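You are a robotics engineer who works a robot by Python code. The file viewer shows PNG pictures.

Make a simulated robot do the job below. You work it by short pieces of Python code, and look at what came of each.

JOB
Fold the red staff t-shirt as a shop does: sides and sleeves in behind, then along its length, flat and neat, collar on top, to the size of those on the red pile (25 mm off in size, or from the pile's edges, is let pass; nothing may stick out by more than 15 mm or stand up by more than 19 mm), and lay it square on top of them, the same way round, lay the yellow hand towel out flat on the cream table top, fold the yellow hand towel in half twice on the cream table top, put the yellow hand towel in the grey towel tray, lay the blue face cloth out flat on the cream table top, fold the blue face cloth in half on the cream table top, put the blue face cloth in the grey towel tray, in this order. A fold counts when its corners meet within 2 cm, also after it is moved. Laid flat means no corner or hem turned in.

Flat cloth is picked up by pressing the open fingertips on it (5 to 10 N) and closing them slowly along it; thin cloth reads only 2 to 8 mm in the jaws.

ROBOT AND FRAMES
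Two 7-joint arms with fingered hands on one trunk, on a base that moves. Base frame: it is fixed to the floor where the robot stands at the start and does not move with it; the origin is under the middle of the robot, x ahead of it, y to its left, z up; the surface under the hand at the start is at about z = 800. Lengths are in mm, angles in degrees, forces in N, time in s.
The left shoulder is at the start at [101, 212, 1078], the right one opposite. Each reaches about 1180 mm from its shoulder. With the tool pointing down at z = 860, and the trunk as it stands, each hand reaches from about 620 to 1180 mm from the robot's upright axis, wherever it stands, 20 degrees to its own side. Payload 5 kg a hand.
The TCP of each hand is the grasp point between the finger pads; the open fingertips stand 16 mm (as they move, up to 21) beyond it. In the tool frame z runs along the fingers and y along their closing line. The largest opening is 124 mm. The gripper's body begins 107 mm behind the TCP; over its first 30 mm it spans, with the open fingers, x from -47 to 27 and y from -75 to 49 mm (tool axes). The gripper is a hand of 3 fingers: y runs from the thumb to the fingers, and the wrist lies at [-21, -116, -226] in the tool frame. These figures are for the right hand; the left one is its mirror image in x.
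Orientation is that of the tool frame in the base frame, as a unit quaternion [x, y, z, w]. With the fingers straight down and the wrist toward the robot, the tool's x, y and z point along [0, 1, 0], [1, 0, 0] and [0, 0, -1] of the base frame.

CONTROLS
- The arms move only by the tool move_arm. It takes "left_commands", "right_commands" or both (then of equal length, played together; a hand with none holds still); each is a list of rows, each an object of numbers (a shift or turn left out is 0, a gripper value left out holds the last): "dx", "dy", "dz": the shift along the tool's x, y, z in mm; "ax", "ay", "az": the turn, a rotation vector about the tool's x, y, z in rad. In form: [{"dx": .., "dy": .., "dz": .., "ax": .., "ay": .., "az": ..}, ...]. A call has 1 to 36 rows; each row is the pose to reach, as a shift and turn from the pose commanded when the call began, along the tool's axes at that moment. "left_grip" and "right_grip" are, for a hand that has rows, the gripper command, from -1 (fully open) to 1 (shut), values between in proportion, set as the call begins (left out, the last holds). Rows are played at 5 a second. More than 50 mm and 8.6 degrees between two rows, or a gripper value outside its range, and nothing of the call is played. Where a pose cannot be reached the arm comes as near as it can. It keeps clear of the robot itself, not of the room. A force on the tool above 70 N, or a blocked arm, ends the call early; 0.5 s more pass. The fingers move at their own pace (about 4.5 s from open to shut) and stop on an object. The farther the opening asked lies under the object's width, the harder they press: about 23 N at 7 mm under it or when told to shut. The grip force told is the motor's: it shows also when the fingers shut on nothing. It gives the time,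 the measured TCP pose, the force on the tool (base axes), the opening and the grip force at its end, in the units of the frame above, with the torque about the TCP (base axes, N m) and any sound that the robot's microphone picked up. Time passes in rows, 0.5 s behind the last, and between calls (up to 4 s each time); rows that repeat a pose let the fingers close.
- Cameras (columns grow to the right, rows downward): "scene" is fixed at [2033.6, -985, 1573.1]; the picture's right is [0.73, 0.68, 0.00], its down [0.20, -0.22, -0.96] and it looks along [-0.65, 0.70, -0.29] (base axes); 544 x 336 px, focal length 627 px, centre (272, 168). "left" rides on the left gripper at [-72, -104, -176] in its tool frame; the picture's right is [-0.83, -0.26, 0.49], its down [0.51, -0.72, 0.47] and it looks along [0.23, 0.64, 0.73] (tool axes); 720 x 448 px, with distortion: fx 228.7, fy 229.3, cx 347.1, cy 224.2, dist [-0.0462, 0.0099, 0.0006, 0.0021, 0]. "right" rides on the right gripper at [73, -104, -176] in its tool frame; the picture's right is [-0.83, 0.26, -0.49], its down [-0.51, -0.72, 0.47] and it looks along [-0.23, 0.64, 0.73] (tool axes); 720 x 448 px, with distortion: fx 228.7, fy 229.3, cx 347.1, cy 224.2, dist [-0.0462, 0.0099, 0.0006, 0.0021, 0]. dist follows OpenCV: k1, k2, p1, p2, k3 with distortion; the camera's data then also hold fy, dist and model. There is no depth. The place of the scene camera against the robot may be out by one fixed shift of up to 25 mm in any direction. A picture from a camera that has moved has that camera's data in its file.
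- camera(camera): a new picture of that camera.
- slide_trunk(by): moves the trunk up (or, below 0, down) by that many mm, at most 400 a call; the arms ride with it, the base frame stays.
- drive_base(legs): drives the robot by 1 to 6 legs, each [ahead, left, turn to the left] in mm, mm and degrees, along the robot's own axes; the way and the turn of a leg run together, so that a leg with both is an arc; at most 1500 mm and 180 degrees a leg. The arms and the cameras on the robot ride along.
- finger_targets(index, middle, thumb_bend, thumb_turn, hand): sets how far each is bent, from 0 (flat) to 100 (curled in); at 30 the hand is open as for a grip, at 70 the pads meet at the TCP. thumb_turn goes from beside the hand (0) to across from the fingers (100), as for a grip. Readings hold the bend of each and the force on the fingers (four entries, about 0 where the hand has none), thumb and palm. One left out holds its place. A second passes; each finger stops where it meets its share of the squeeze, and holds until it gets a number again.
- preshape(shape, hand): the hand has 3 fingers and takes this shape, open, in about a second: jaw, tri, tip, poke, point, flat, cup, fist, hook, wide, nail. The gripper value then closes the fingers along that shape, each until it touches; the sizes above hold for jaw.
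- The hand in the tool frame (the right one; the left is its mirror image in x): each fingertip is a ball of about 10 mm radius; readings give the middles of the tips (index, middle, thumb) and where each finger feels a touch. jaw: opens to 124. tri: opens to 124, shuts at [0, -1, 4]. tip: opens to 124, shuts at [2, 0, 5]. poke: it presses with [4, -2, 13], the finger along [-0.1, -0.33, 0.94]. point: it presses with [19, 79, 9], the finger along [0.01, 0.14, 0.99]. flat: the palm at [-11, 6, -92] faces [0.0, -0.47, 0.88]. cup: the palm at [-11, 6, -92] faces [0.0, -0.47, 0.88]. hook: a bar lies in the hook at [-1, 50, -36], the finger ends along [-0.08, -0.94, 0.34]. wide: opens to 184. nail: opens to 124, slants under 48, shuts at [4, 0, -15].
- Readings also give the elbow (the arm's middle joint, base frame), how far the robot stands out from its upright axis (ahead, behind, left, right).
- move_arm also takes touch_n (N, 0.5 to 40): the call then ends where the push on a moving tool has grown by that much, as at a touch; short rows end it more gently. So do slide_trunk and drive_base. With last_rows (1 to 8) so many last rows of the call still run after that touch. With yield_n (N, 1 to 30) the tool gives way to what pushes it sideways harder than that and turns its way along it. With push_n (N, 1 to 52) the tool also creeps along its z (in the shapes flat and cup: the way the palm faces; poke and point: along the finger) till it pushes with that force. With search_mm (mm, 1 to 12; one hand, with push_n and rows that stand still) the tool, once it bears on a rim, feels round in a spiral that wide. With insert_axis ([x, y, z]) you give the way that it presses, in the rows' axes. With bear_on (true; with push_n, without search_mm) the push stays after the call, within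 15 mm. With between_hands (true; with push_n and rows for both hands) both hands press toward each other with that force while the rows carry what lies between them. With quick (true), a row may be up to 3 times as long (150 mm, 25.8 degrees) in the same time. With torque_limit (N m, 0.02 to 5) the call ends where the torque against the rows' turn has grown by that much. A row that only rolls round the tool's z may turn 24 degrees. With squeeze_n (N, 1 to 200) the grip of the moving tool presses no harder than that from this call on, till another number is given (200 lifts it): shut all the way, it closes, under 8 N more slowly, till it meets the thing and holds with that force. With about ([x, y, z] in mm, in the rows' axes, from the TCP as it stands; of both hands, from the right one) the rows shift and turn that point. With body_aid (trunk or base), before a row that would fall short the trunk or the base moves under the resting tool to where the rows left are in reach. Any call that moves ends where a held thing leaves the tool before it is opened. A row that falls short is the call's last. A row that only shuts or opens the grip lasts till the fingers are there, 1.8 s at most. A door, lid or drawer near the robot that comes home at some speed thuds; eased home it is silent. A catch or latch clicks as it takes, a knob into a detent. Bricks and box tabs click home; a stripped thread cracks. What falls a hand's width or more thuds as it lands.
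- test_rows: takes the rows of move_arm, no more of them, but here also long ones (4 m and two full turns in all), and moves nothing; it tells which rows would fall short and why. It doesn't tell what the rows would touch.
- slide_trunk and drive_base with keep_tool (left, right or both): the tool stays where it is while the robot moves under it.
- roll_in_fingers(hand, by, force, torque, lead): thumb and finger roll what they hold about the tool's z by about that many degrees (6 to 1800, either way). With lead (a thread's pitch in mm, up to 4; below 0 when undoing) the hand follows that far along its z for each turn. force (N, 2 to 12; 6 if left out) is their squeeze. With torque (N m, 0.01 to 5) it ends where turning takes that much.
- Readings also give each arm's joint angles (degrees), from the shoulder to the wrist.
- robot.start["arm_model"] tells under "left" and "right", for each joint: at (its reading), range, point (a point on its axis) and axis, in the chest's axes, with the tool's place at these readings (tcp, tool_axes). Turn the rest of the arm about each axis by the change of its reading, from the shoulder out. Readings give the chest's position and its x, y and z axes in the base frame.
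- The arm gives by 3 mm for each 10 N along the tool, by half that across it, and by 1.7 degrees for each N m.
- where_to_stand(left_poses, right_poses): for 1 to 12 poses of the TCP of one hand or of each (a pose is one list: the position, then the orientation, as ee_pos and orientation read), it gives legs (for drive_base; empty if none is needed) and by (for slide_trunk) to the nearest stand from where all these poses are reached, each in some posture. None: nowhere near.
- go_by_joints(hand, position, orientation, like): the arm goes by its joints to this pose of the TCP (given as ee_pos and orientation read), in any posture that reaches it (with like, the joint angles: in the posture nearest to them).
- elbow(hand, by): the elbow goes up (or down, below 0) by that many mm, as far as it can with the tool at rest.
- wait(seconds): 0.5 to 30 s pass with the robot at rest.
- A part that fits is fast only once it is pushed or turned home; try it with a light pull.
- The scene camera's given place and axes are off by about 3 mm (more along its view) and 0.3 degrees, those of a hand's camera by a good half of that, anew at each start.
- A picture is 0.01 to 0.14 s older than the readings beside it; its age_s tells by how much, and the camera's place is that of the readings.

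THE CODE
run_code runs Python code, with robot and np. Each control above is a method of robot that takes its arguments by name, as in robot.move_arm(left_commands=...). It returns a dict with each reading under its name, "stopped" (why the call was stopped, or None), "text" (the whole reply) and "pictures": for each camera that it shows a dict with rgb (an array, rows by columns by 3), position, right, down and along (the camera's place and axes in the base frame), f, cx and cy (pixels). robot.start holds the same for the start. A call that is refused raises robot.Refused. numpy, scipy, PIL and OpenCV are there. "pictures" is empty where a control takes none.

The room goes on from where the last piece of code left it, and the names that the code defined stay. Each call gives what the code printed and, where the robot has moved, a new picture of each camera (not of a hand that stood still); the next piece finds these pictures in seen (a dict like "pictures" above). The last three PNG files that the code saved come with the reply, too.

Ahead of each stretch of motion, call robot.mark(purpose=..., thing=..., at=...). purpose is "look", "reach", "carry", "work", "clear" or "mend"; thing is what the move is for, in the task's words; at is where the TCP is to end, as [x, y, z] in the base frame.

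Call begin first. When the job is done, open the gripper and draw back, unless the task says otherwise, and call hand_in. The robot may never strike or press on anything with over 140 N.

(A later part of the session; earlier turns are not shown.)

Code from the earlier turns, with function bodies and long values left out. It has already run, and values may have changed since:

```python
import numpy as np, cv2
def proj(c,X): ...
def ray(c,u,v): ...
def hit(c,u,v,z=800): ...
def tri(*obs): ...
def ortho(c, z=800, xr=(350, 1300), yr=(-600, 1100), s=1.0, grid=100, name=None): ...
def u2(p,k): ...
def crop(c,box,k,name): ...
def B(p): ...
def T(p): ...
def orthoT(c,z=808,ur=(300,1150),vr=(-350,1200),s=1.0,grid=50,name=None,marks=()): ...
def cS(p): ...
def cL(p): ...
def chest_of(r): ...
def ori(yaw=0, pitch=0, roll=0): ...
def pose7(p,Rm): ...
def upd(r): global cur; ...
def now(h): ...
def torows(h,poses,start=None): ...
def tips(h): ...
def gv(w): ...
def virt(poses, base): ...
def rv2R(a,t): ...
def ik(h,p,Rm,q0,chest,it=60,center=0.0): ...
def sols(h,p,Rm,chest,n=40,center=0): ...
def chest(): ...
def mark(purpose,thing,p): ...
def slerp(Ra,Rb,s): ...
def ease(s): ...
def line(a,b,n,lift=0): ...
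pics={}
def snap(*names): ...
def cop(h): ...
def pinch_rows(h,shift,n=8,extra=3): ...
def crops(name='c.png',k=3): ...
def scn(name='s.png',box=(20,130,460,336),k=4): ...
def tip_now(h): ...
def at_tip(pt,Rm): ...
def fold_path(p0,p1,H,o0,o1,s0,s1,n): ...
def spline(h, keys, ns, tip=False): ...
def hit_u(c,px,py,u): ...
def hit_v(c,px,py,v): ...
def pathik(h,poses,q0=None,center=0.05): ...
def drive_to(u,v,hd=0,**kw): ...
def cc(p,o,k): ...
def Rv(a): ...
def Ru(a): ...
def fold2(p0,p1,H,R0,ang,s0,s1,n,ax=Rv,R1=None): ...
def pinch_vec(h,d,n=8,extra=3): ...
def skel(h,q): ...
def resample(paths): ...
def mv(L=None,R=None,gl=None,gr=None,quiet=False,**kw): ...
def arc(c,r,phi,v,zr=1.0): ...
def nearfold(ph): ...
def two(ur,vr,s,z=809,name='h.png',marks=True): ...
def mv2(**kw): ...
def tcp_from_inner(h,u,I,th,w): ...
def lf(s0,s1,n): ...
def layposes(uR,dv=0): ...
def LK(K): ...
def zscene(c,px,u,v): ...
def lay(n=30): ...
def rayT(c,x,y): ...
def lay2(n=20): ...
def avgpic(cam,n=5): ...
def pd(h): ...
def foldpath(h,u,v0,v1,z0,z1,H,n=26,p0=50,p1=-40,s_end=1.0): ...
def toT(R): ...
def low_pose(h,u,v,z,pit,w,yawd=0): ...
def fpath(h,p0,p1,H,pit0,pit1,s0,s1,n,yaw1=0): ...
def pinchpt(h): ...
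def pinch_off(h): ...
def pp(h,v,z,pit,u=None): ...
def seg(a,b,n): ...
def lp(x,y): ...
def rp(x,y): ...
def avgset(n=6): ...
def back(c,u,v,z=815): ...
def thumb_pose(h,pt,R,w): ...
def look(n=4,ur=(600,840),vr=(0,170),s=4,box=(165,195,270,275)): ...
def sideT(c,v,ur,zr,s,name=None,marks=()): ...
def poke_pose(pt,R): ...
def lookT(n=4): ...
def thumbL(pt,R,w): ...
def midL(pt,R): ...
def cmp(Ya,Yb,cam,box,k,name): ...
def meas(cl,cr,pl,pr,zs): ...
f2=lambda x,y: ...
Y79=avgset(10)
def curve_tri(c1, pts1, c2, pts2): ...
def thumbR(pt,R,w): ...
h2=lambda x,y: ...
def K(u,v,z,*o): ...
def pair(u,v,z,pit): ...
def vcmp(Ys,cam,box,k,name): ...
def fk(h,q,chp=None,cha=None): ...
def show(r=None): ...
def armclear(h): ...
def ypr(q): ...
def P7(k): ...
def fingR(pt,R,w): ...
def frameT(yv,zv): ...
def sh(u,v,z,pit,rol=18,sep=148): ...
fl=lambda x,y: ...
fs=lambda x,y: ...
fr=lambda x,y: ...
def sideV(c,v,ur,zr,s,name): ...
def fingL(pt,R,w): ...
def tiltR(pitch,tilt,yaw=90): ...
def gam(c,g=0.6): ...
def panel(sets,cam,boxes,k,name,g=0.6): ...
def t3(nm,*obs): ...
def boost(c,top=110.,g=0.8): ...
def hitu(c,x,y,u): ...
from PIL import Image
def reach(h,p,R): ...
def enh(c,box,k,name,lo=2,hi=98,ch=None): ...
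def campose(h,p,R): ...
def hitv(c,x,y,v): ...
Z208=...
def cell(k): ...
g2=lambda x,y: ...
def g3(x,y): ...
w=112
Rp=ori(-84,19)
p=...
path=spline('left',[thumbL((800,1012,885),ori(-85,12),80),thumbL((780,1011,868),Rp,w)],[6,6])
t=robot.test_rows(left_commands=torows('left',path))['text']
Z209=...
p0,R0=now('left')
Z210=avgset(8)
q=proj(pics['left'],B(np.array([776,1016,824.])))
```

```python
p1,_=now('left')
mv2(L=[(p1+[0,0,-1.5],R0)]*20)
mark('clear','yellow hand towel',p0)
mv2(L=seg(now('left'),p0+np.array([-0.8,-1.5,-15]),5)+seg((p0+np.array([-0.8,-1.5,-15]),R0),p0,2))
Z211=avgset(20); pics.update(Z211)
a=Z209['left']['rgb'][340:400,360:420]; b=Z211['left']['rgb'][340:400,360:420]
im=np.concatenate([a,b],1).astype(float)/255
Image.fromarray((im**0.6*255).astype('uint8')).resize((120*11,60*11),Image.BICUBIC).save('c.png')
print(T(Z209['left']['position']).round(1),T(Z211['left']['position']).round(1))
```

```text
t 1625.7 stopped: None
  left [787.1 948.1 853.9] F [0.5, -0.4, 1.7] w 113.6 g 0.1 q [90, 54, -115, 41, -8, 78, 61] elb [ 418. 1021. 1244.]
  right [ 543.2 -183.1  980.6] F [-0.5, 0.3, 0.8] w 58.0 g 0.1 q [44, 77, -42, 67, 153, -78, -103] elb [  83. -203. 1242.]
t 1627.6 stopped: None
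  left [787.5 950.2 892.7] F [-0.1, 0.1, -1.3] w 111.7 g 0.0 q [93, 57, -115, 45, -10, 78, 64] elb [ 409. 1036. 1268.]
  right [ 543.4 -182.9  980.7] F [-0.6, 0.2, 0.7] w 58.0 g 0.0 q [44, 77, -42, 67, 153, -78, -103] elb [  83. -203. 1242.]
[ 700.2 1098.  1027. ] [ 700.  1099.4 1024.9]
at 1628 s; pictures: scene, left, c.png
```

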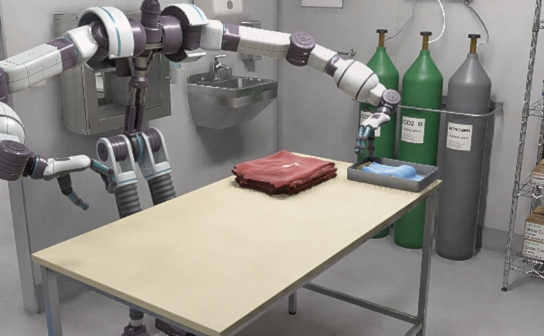

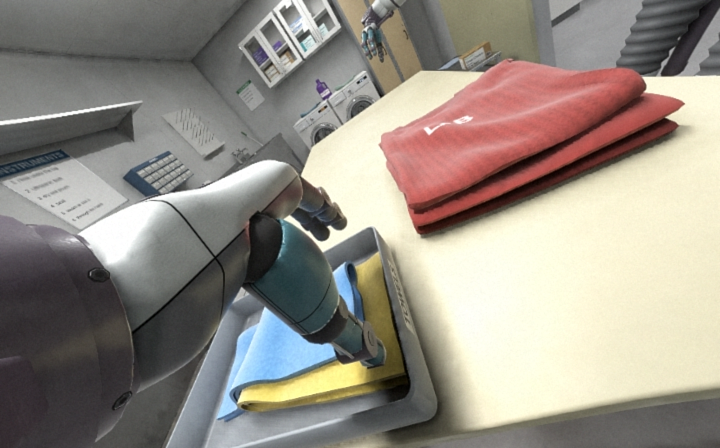

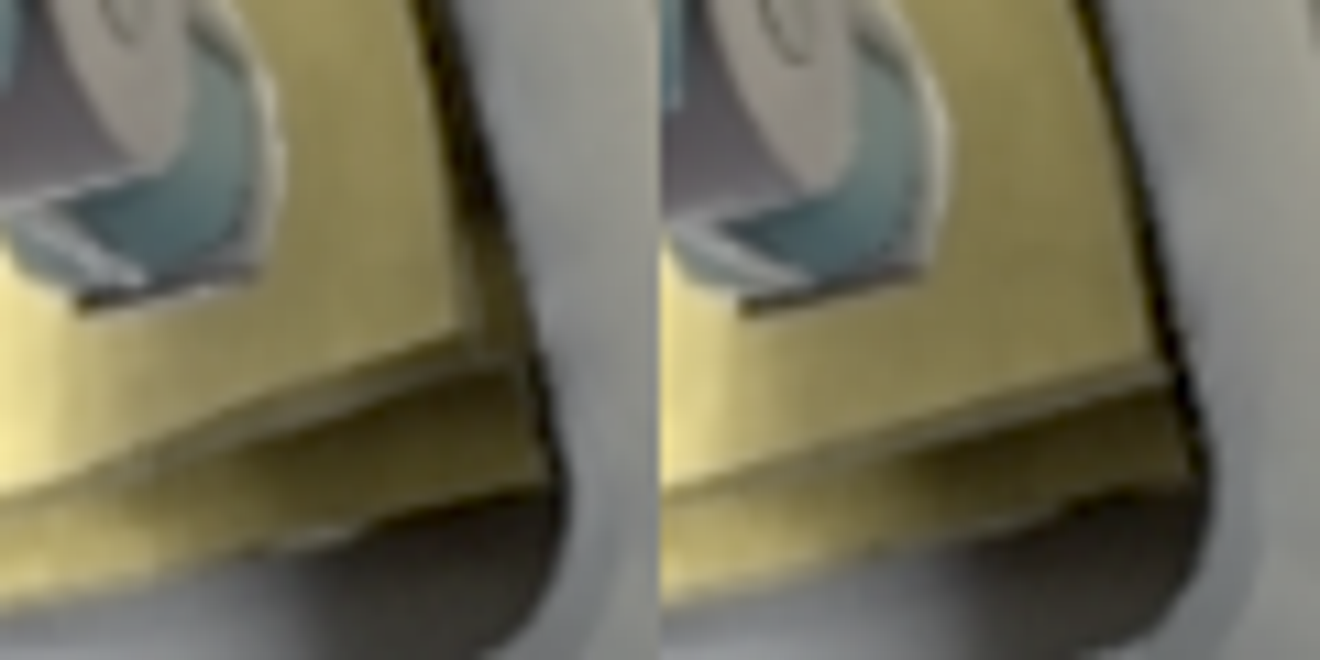

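```python
pt=(360+490/11,340+352/11); p3=(360+530/11,340+475/11)
print('third',T(hit(Z211['left'],*p3,812)).round(1))
for z in(824,826,828,830,832): print(z,T(hit(Z211['left'],*pt,z)).round(1))
ims=[Y79,Z208,Z211]
I=Image.new('RGB',(50*16,24*16*len(ims)))
for i,Y in enumerate(ims): I.paste(Image.fromarray(gam(Y['scene'],0.7)['rgb']).crop((345,152,395,176)).resize((800,384),Image.BICUBIC),(0,384*i))
I.save('c.png')
crop(gam(Z211['left'],0.8),(205,320,305,430),9,'a.png')
```

```text
third [ 778.2 1020.5  812. ]
824 [ 775.1 1016.3  824. ]
826 [ 774.4 1017.1  826. ]
828 [ 773.6 1018.   828. ]
830 [ 772.9 1018.8  830. ]
832 [ 772.1 1019.6  832. ]
at 1628 s; pictures: c.png, a.png
```

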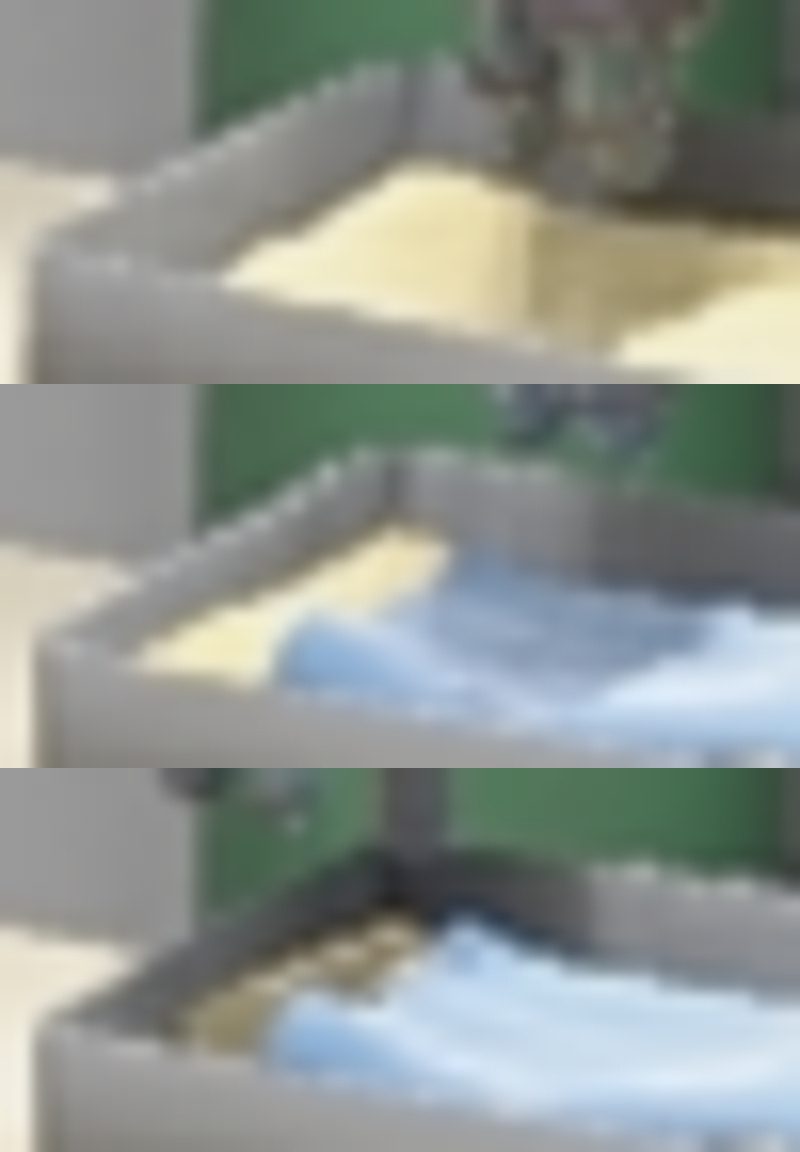

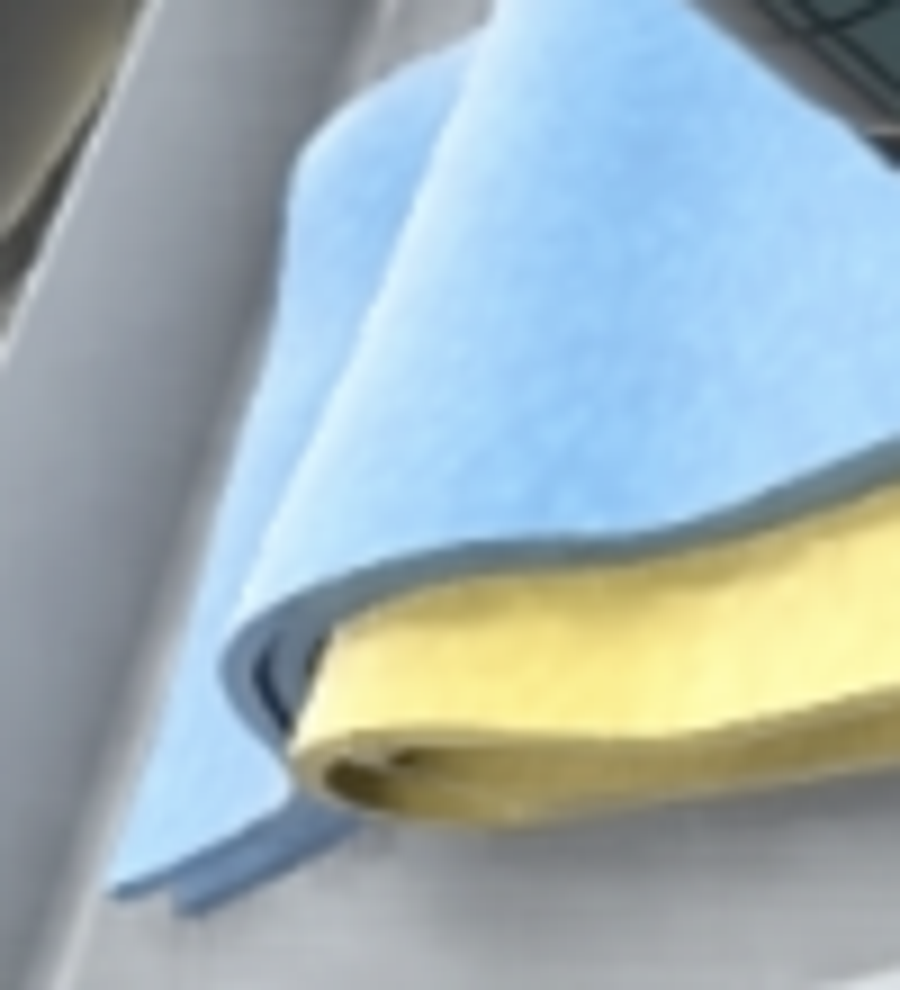

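```python
path=spline('left',[K(815,968,912,-85,10),K(846,985,903,-86,2)],[4,4])
t=robot.test_rows(left_commands=torows('left',path))['text']; print(t[:200])
if t.startswith('every'):
    mark('look','yellow hand towel',(846,985,903))
    mv2(L=path,touch_n=3)
    Z212=avgset(24); pics.update(Z212)
    crop(gam(pics['left'],0.7),(385,255,485,325),11,'l.png')
    ims=[Z208,Z212]
    I=Image.new('RGB',(50*16,24*16*len(ims)))
    for i,Y in enumerate(ims): I.paste(Image.fromarray(Y['scene']['rgb']).crop((345,152,395,176)).resize((800,384),Image.BICUBIC),(0,384*i))
    I.save('c.png')
```

```text
every row is in reach
left fingertips at the last pose, as now bent (base frame): [[721.0, 1018.0, 900.0], [744.0, 1023.0, 900.0], [703.0, 1149.0, 897.0]]
t 1631.1 stopped: None
  left [846.4 985.2 902.3] F [0.7, -0.4, -1.5] w 111.7 g 0.1 q [97, 47, -120, 31, -22, 79, 68] elb [ 465.  977. 1276.]
  right [ 543.7 -183.   980.5] F [-0.4, 0.0, 0.6] w 58.0 g 0.2 q [44, 77, -42, 67, 153, -78, -103] elb [  83. -203. 1242.]
at 1631 s; pictures: scene, left, l.png, c.png
```

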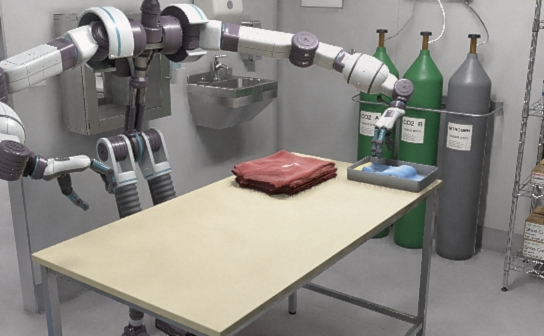

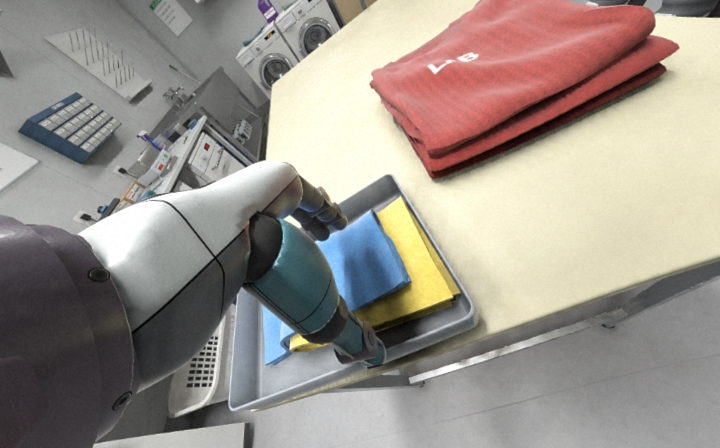

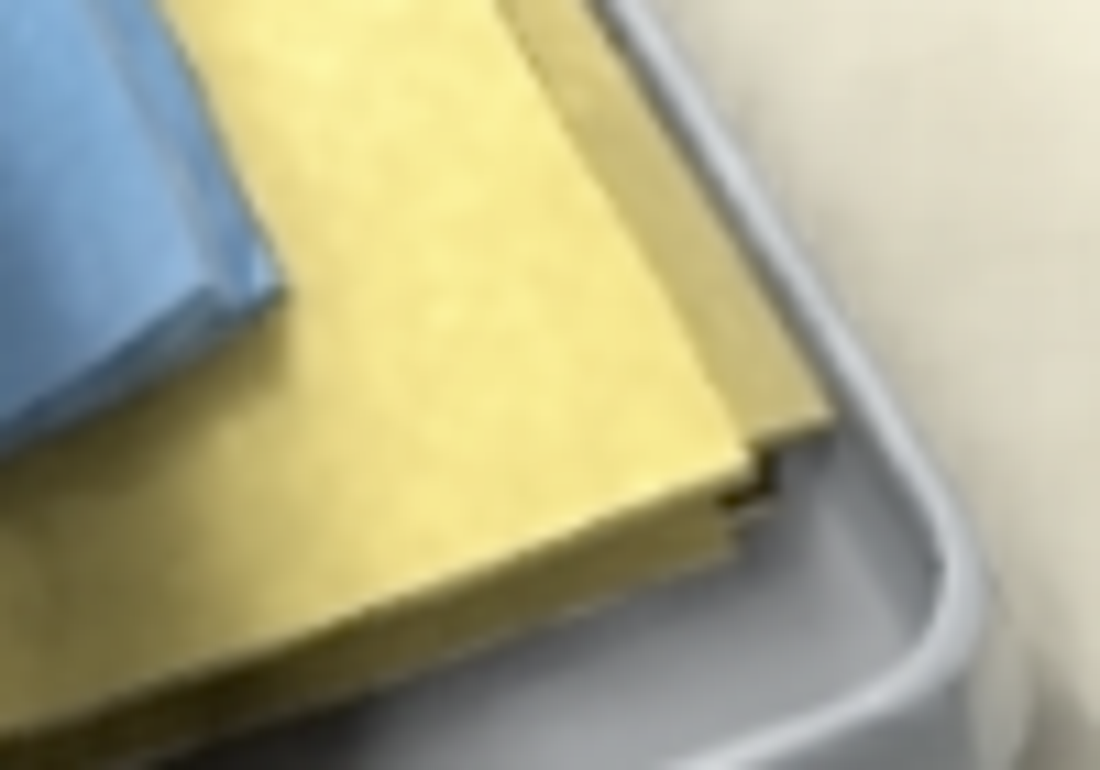

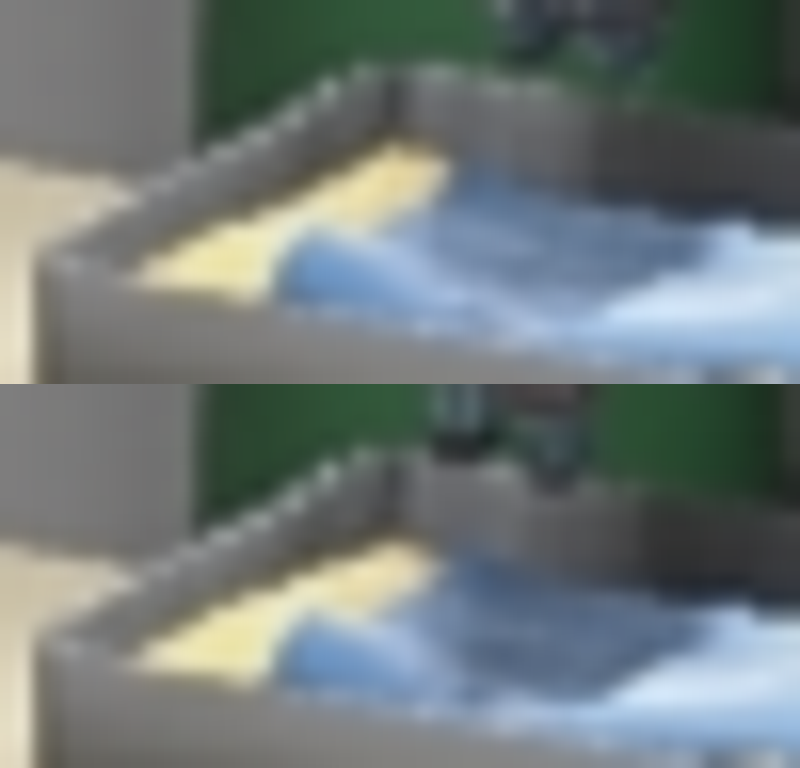

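```python
top,res=tri((Z212['left'],453.4,296.6),(Z211['left'],*pt)); print(T(top).round(1),res)
th3,res=tri((Z212['left'],451.9,304.9),(Z211['left'],*p3)); print(T(th3).round(1),res)
pl=dict(top=(453.4,296.6),sec=g3(833,412),third=g3(735,540),bot=g3(783,490))
meas(Z212['left'],None,pl,{},dict(top=float(T(top)[2]),sec=822,third=815,bot=810.5));
```

```text
[ 772.2 1019.2  831.7] [np.float64(0.3), np.float64(0.3)]
[ 777.7 1020.8  813.4] [np.float64(0.2), np.float64(0.2)]
top [ 772.1 1018.9  831.7]
sec [ 764.1 1014.9  822. ]
third [ 777.3 1020.3  815. ]
bot [ 771.4 1016.4  810.5]
top sec 2D 9.0 3D 13.2 | top third 2D 5.4 3D 17.6 | top bot 2D 2.6 3D 21.4 | sec third 2D 14.3 3D 15.9 | sec bot 2D 7.5 3D 13.7 | third bot 2D 7.0 3D 8.3 |
at 1631 s; pictures: none, as the robot has not moved
```

```python
Rp=ori(-84,19,-8); w=112
print(toT(Rp)[:,2].round(2))
path=spline('left',[thumbL((800,1020,885),ori(-85,13,-4),w),thumbL((776.5,1015.5,868),Rp,w)],[5,5])
t=robot.test_rows(left_commands=torows('left',path+[thumbL((776.5,1015.5,826),Rp,w)]))['text']; print(t[:200])
if t.startswith('every'):
    mark('mend','yellow hand towel',thumbL((776.5,1015.5,829),Rp,w)[0])
    mv2(L=path,touch_n=3,quiet=True)
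    tp=tips('left'); print(tp.round(1))
    p0,R0=now('left'); d=np.array([776.5,1016.5,0])-tp[2]; d[2]=0; print(d.round(1))
    r=mv(L=seg((p0,R0),p0+d+[0,0,-18],3)+seg((p0+d+[0,0,-18],R0),p0+d+[0,0,-45],8),touch_n=3)
    print(tips('left').round(1))
    Z213=avgset(6); pics.update(Z213)
    q=proj(pics['left'],B(np.array([776,1016,824.])))
    crop(gam(pics['left'],0.6),(int(q[0])-60,int(q[1])-60,int(q[0])+50,int(q[1])+45),9,'l.png')
```

```text
[-0.1  -0.34 -0.94]
every row is in reach
left fingertips at the last pose, as now bent (base frame): [[665.0, 982.0, 870.0], [689.0, 986.0, 867.0], [645.0, 1106.0, 828.0]]
[[ 783.6  891.   912. ]
 [ 806.9  891.5  908.1]
 [ 778.  1015.9  869.7]]
[-1.5  0.6  0. ]
t 1637.9 stopped: stopped in row 11 (left hand): the force on the tool changed by as much as was asked; the commanded pose now lies on the row's line, as far along as the tool got
  left [784.4 954.9 851.1] F [-0.6, -0.2, 1.0] w 111.7 g 0.1 q [85, 46, -112, 24, -10, 92, 65] elb [ 452.  969. 1206.]
  right [ 543.2 -183.   980.5] F [-0.4, 0.1, 0.8] w 58.0 g 0.1 q [44, 77, -42, 67, 153, -78, -103] elb [  83. -203. 1241.]
!! stopped in row 11 (left hand): the force on the tool changed by as much as was asked; the commanded pose now lies on the row's line, as far along as the tool got []
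[[ 783.   891.9  868.3]
 [ 806.3  892.6  864.4]
 [ 776.7 1017.   825.9]]
at 1638 s; pictures: scene, left, l.png
```

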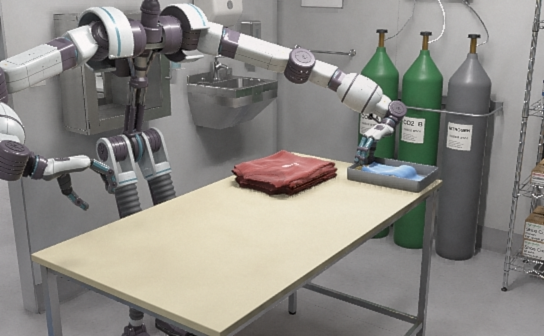

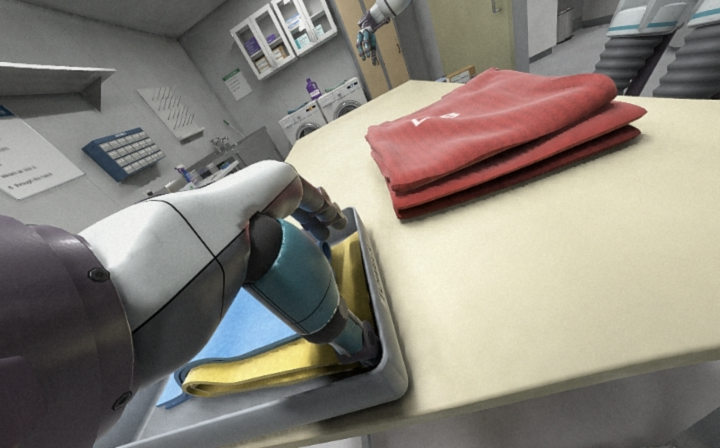

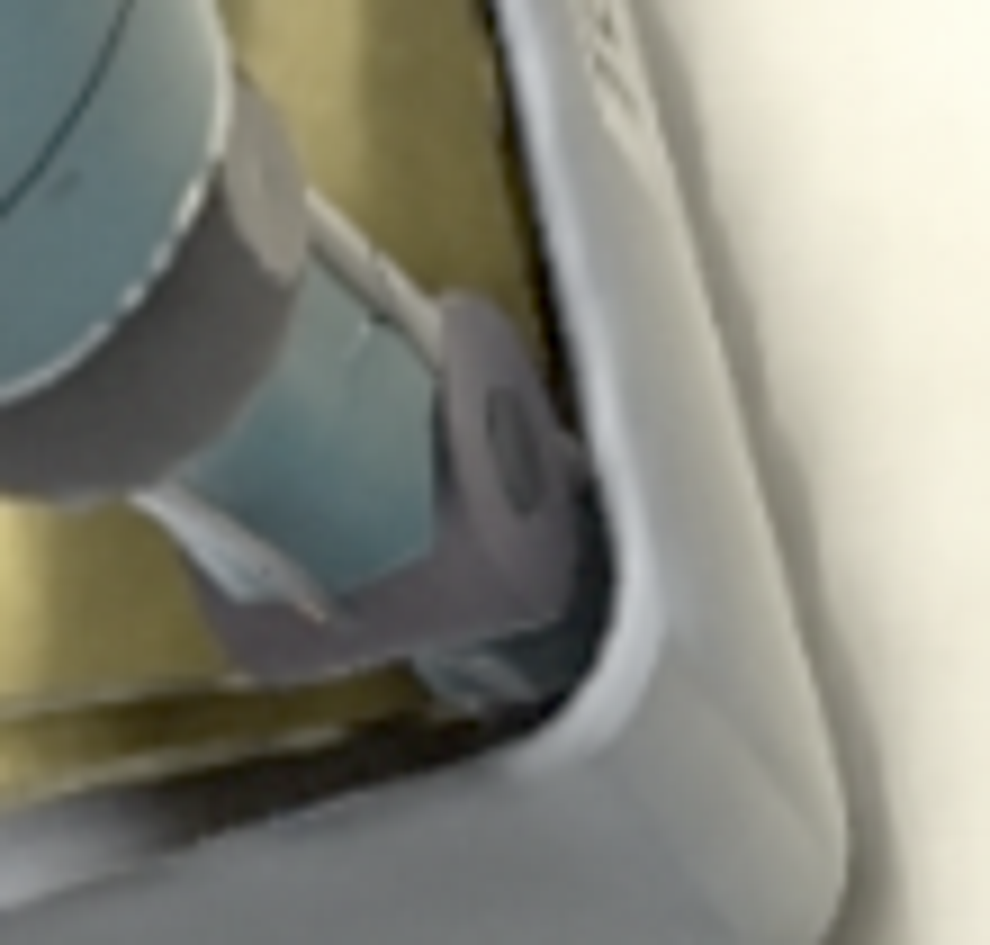

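```python
upd(robot.wait(seconds=12))
p1,_=now('left')
mark('clear','yellow hand towel',p0+d)
mv2(L=seg(now('left'),p0+d+[0,0,-15],5)+seg((p0+d+[0,0,-15],R0),p0+d+[0,0,6],2))
Z214=avgset(20); pics.update(Z214)
q=proj(pics['left'],B(np.array([774,1018,822.]))); bx,by=int(q[0])-40,int(q[1])-30; print(bx,by,T(pics['left']['position']).round())
crop(gam(pics['left'],0.55),(bx,by,bx+60,by+50),18,'l.png')
```

```text
t 1651.8 stopped: None
  left [782.5 954.2 900.2] F [-0.7, -0.1, -1.6] w 114.2 g 0.1 q [91, 52, -112, 35, -13, 89, 69] elb [ 435. 1006. 1249.]
  right [ 543.1 -183.   980.6] F [-0.4, 0.0, 0.6] w 58.0 g 0.1 q [44, 77, -42, 67, 153, -79, -103] elb [  83. -203. 1241.]
356 348 [ 719. 1108. 1040.]
at 1652 s; pictures: scene, left, l.png
```

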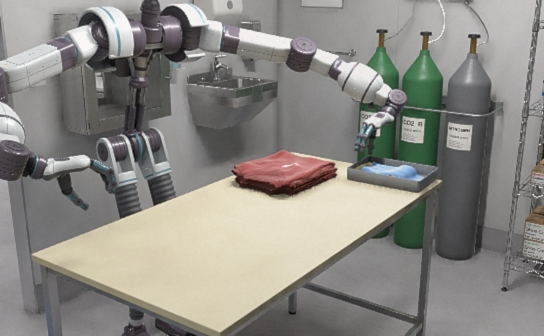

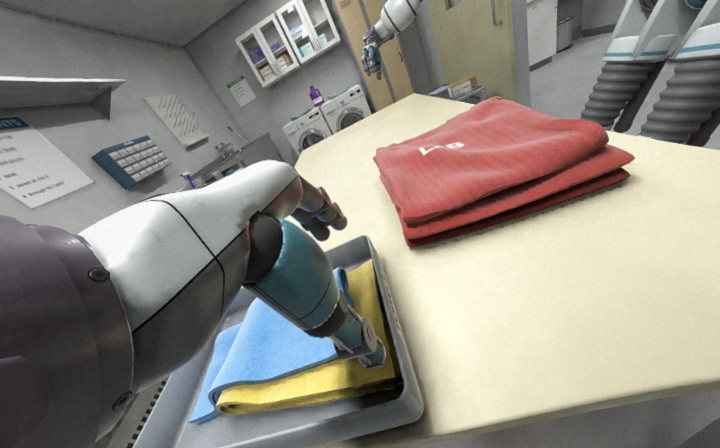

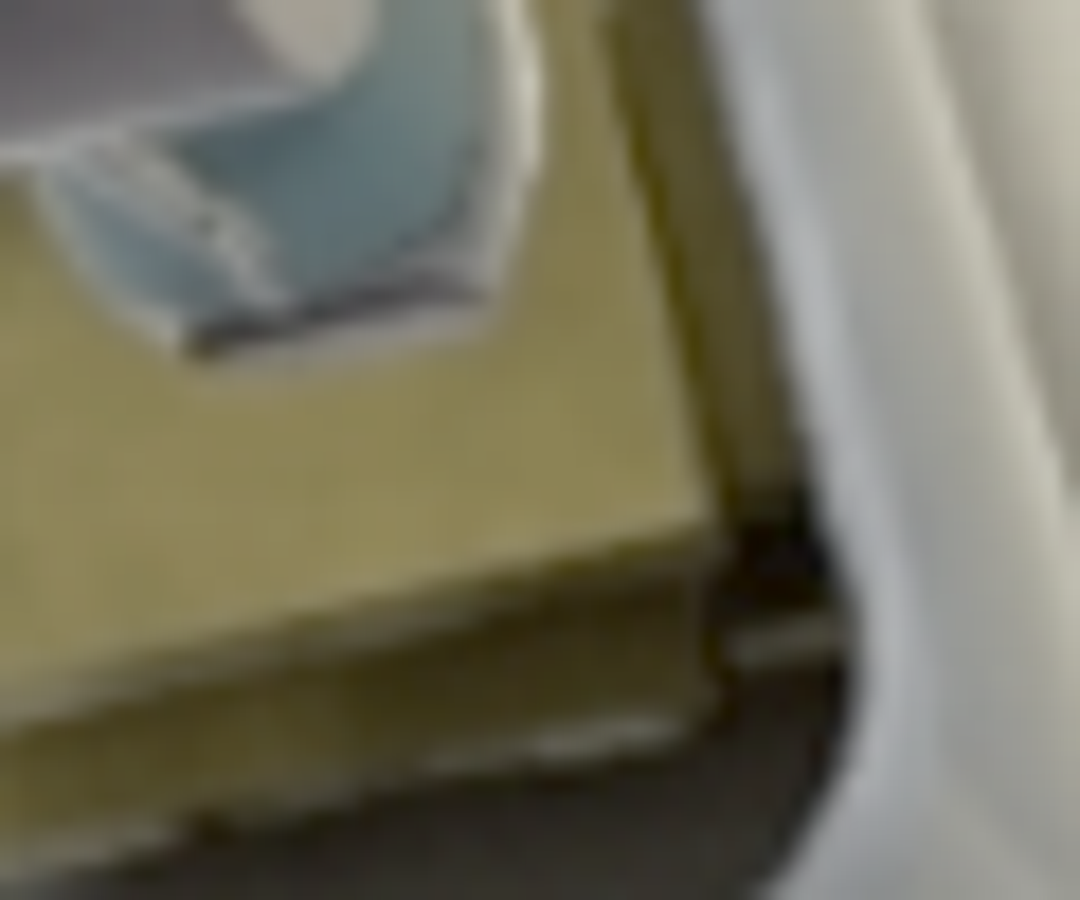

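```python
g4=lambda x,y:(356+x/18,348+y/18)
for z in(824,826,828,830,832): print(z,T(hit(Z214['left'],*g4(712,515),z)).round(1))
for z in(812,815): print('third',T(hit(Z214['left'],*g4(712,712),z)).round(1))
for z in(808,810.5): print('bot',T(hit(Z214['left'],*g4(840,620),z)).round(1))
for z in(820,824,828): print('sec',T(hit(Z214['left'],*g4(810,480),z)).round(1))
ims=[Z208,Z212,Z214]
I=Image.new('RGB',(50*16,24*16*len(ims)))
for i,Y in enumerate(ims): I.paste(Image.fromarray(gam(Y['scene'],0.8)['rgb']).crop((345,152,395,176)).resize((800,384),Image.BICUBIC),(0,384*i))
I.save('c.png')
```

```text
824 [ 773.8 1017.5  824. ]
826 [ 773.3 1018.4  826. ]
828 [ 772.8 1019.2  828. ]
830 [ 772.3 1020.   830. ]
832 [ 771.8 1020.9  832. ]
third [ 778.7 1021.2  812. ]
third [ 777.9 1022.3  815. ]
bot [ 772.3 1017.   808. ]
bot [ 771.7 1017.9  810.5]
sec [ 769.6 1015.4  820. ]
sec [ 768.7 1017.1  824. ]
sec [ 767.8 1018.7  828. ]
at 1652 s; pictures: c.png
```

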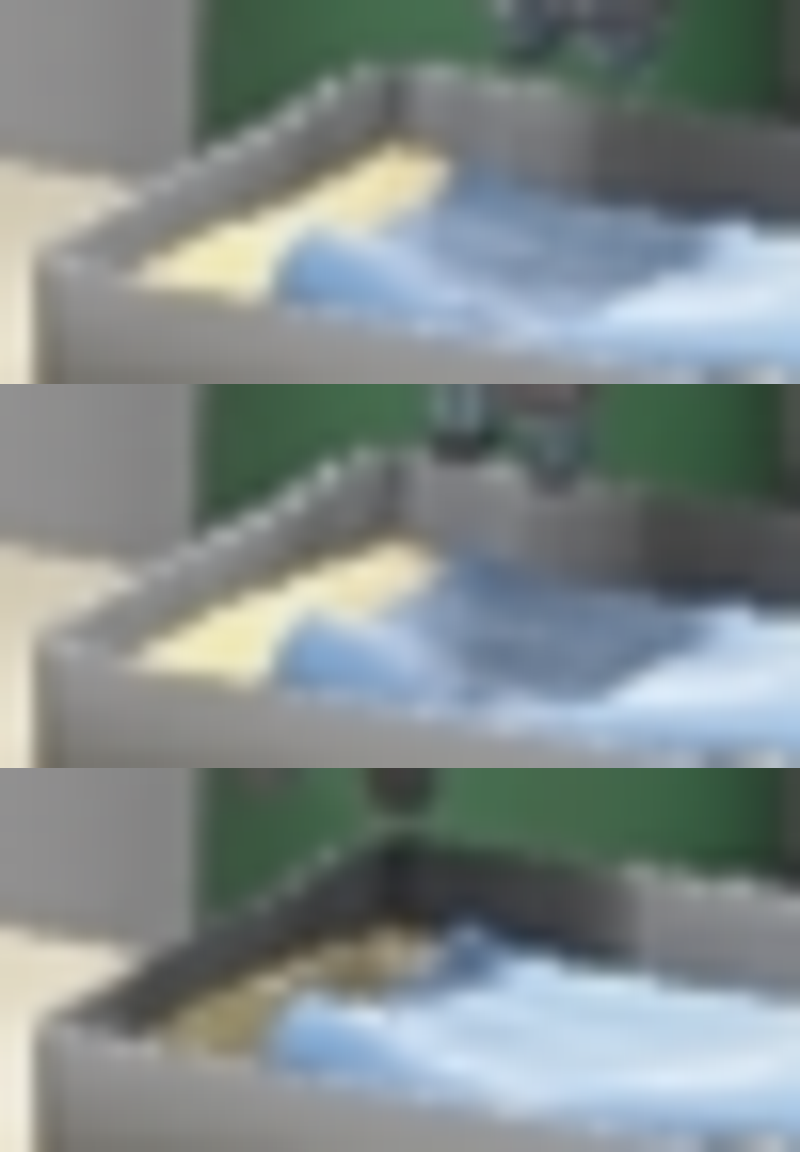

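```python
tp=tips('left'); p0,R0=now('left'); d=np.array([782,1005,0])-tp[2]; d[2]=0
mark('mend','yellow hand towel',p0+d+[6,0,-46])
r=mv(L=seg((p0,R0),p0+d+[0,0,-26],3)+seg((p0+d+[0,0,-26],R0),p0+d+[0,0,-50],8),touch_n=2.5,quiet=True)
print(tips('left').round(1))
p1,_=now('left')
mv2(L=seg((p1,R0),p1+[6.5,0,-0.5],6)+[(p1+[6.5,0,-0.5],R0)]*2)
print(tips('left').round(1))
p2,_=now('left')
mark('clear','yellow hand towel',p0)
mv2(L=seg((p2,R0),p2+[0,0,22],5)+seg((p2+[0,0,22],R0),p0,3))
Z215=avgset(20); pics.update(Z215)
a=Z214['left']['rgb'][348:398,356:416]; b=Z215['left']['rgb'][348:398,356:416]
im=np.concatenate([a,b],1).astype(float)/255
Image.fromarray((im**0.55*255).astype('uint8')).resize((120*11,50*11),Image.BICUBIC).save('c.png')
print(T(Z214['left']['position']).round(1),T(Z215['left']['position']).round(1))
```

```text
!! stopped in row 11 (left hand): the force on the tool changed by as much as was asked; the commanded pose now lies on the row's line, as far along as the tool got []
[[ 788.6  882.1  873.4]
 [ 811.9  882.7  869.4]
 [ 782.6 1006.7  830.9]]
t 1656.6 stopped: None
  left [796.3 944.6 855.2] F [-1.1, 0.0, 0.7] w 113.0 g 0.0 q [84, 42, -110, 17, -11, 95, 65] elb [ 466.  944. 1193.]
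  right [ 543.3 -183.1  980.7] F [-0.2, 0.3, 0.7] w 58.0 g 0.0 q [44, 77, -42, 67, 153, -78, -103] elb [  83. -203. 1242.]
[[ 795.   881.9  873.2]
 [ 818.3  882.5  869.2]
 [ 788.3 1006.   829.5]]
t 1658.6 stopped: None
  left [781.2 954.3 899.5] F [-0.2, 0.0, -1.4] w 112.3 g 0.0 q [90, 52, -110, 35, -14, 88, 69] elb [ 432. 1009. 1247.]
  right [ 543.3 -182.9  980.7] F [-0.3, 0.1, 0.6] w 58.0 g 0.1 q [44, 77, -42, 67, 153, -79, -103] elb [  83. -203. 1241.]
[ 719.2 1108.2 1040.3] [ 717.4 1108.9 1038.7]
at 1659 s; pictures: scene, c.png
```

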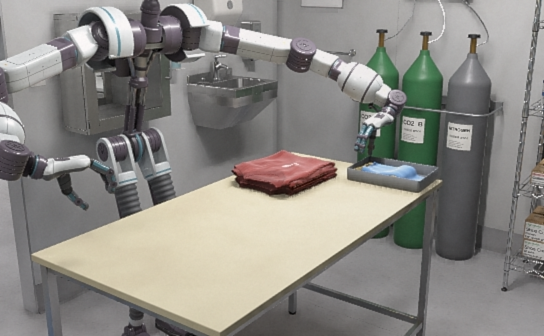

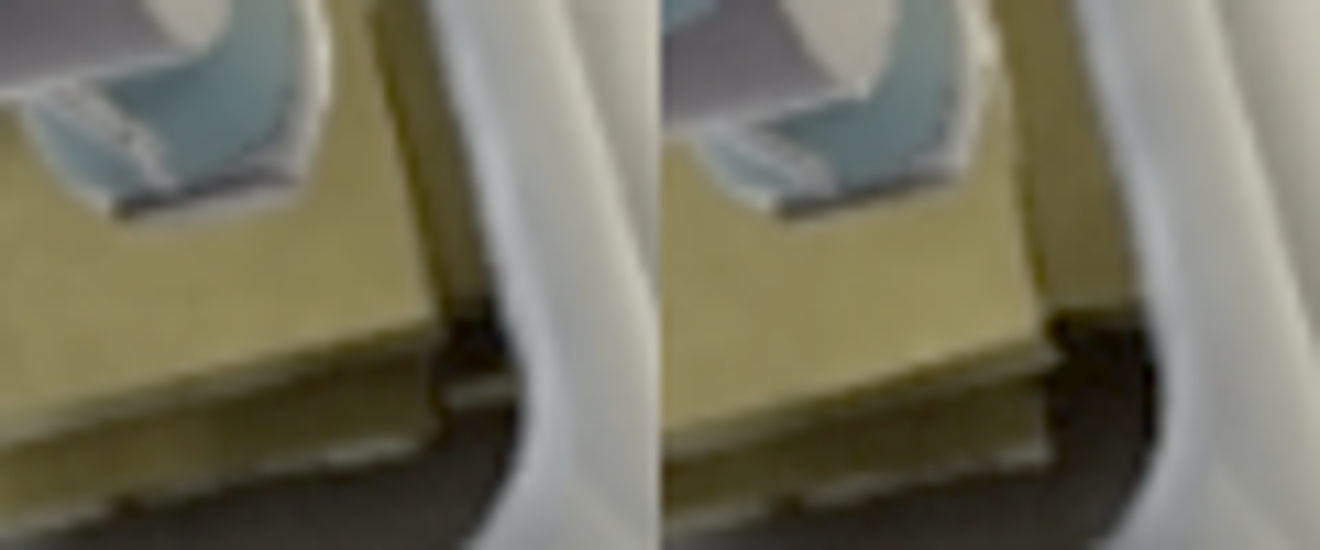

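```python
path=spline('left',[K(815,968,912,-85,10,-4),K(846,985,903,-86,2)],[4,4])
t=robot.test_rows(left_commands=torows('left',path))['text']; print(t[:200])
if t.startswith('every'):
    mark('look','yellow hand towel',(846,985,903))
    mv2(L=path,touch_n=3)
    Z216=avgset(30); pics.update(Z216)
    crop(gam(pics['left'],0.6),(430,278,475,314),24,'l.png')
    crop(gam(Z215['left'],0.5),(375,362,415,398),24,'l2.png')
    crop(gam(pics['left'],0.8),(385,255,425,295),22,'l3.png')
```

```text
every row is in reach
left fingertips at the last pose, as now bent (base frame): [[722.0, 1018.0, 900.0], [745.0, 1022.0, 900.0], [704.0, 1148.0, 897.0]]
t 1662.1 stopped: None
  left [847.4 984.6 903.2] F [0.0, -0.3, -1.2] w 112.3 g 0.1 q [96, 48, -115, 31, -26, 79, 69] elb [ 462.  980. 1271.]
  right [ 543.6 -183.   980.6] F [-0.4, 0.2, 0.8] w 58.0 g 0.0 q [44, 77, -42, 67, 153, -78, -103] elb [  83. -203. 1242.]
at 1662 s; pictures: scene, left, l.png, l2.png, l3.png
```

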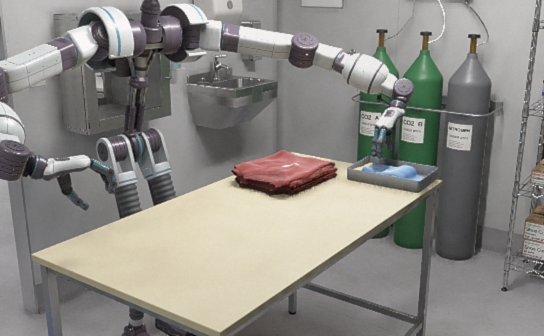

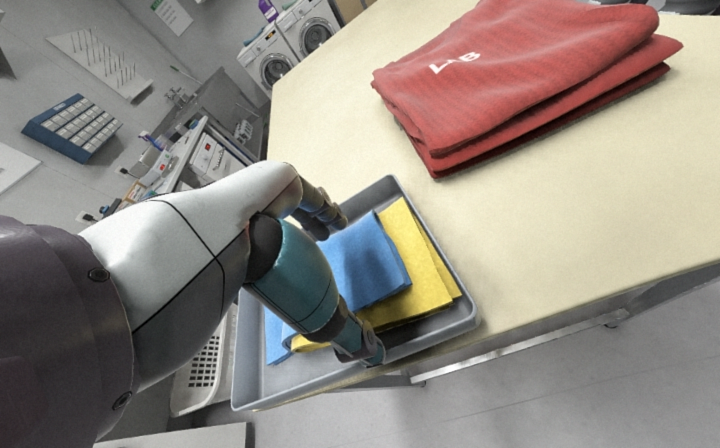

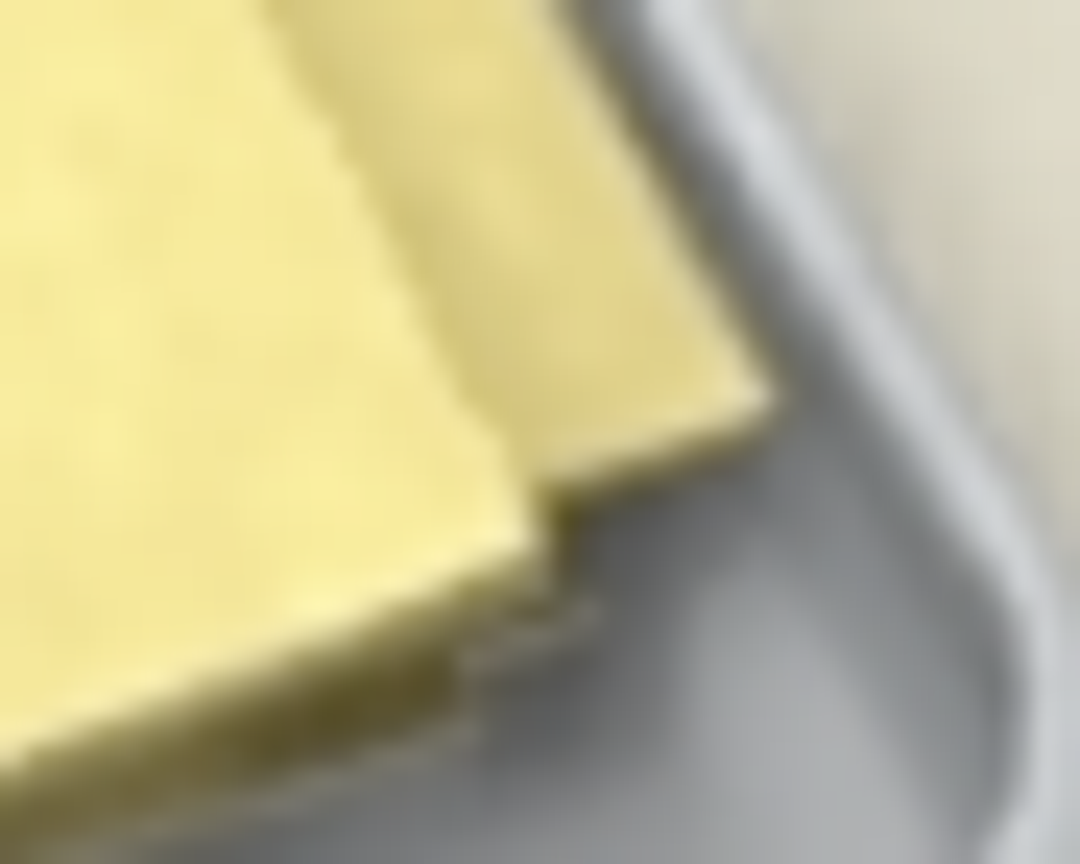

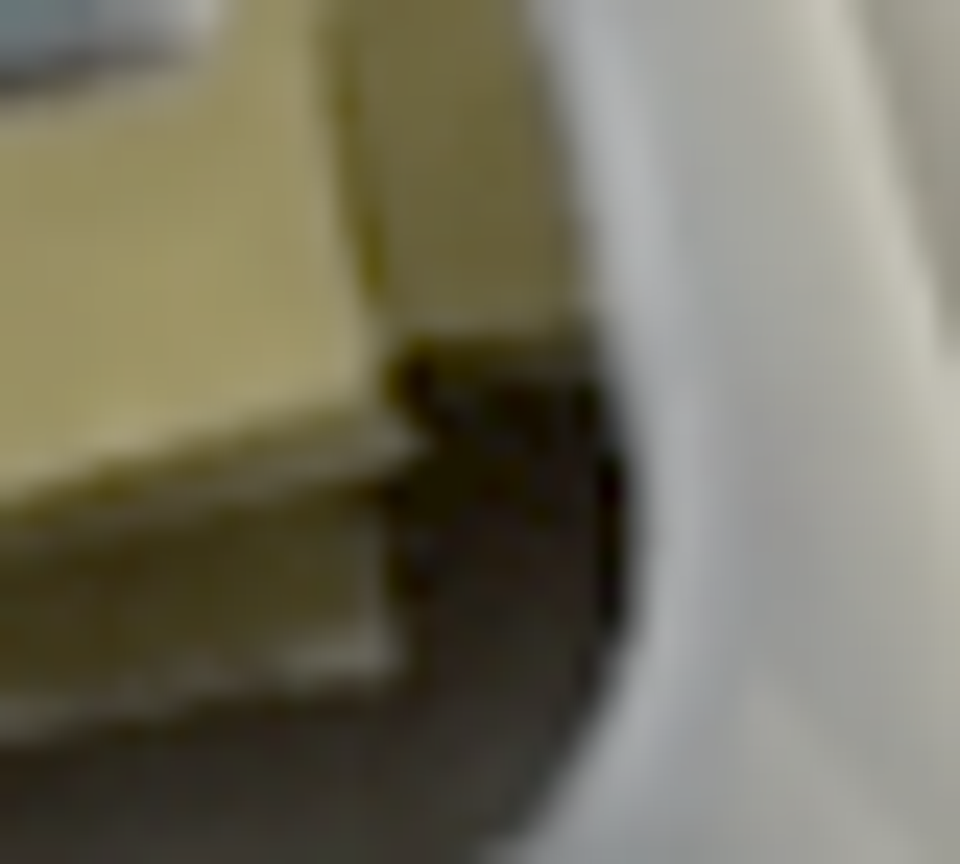

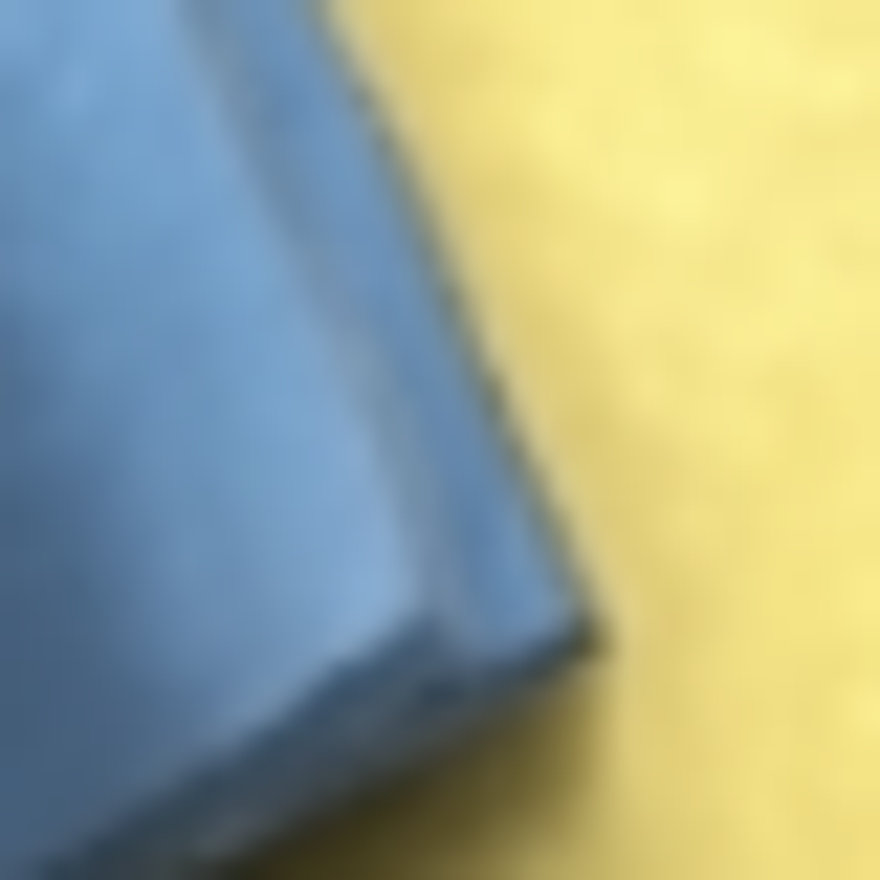

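```python
a6=lambda x,y:(430+x/24,278+y/24); a5=lambda x,y:(375+x/24,362+y/24)
top,res=tri((Z216['left'],*a6(535,545)),(Z215['left'],*a5(380,395))); print(T(top).round(1),np.round(res,2))
th3,res=tri((Z216['left'],*a6(480,715)),(Z215['left'],*a5(398,645))); print(T(th3).round(1),np.round(res,2))
meas(Z216['left'],None,dict(top=a6(535,545),sec=a6(778,395),third=a6(480,715),bot=a6(598,600)),{},dict(top=float(T(top)[2]),sec=824,third=814,bot=810.5));
ims=[Z208,Z212,Z216]
I=Image.new('RGB',(50*16,24*16*len(ims)))
for i,Y in enumerate(ims): I.paste(Image.fromarray(Y['scene']['rgb']).crop((345,152,395,176)).resize((800,384),Image.BICUBIC),(0,384*i))
I.save('c.png')
crop(Z216['left'],(245,300,325,380),11,'a.png')
```

```text
[ 776.2 1019.8  827. ] [0.2 0.2]
[ 782.2 1020.4  808.4] [0.3 0.3]
top [ 776.1 1019.6  827. ]
sec [ 764.7 1016.6  824. ]
third [ 781.8 1021.6  814. ]
bot [ 775.3 1018.   810.5]
top sec 2D 11.8 3D 12.1 | top third 2D 6.1 3D 14.3 | top bot 2D 1.8 3D 16.6 | sec third 2D 17.8 3D 20.4 | sec bot 2D 10.7 3D 17.2 | third bot 2D 7.4 3D 8.2 |
at 1662 s; pictures: c.png, a.png
```

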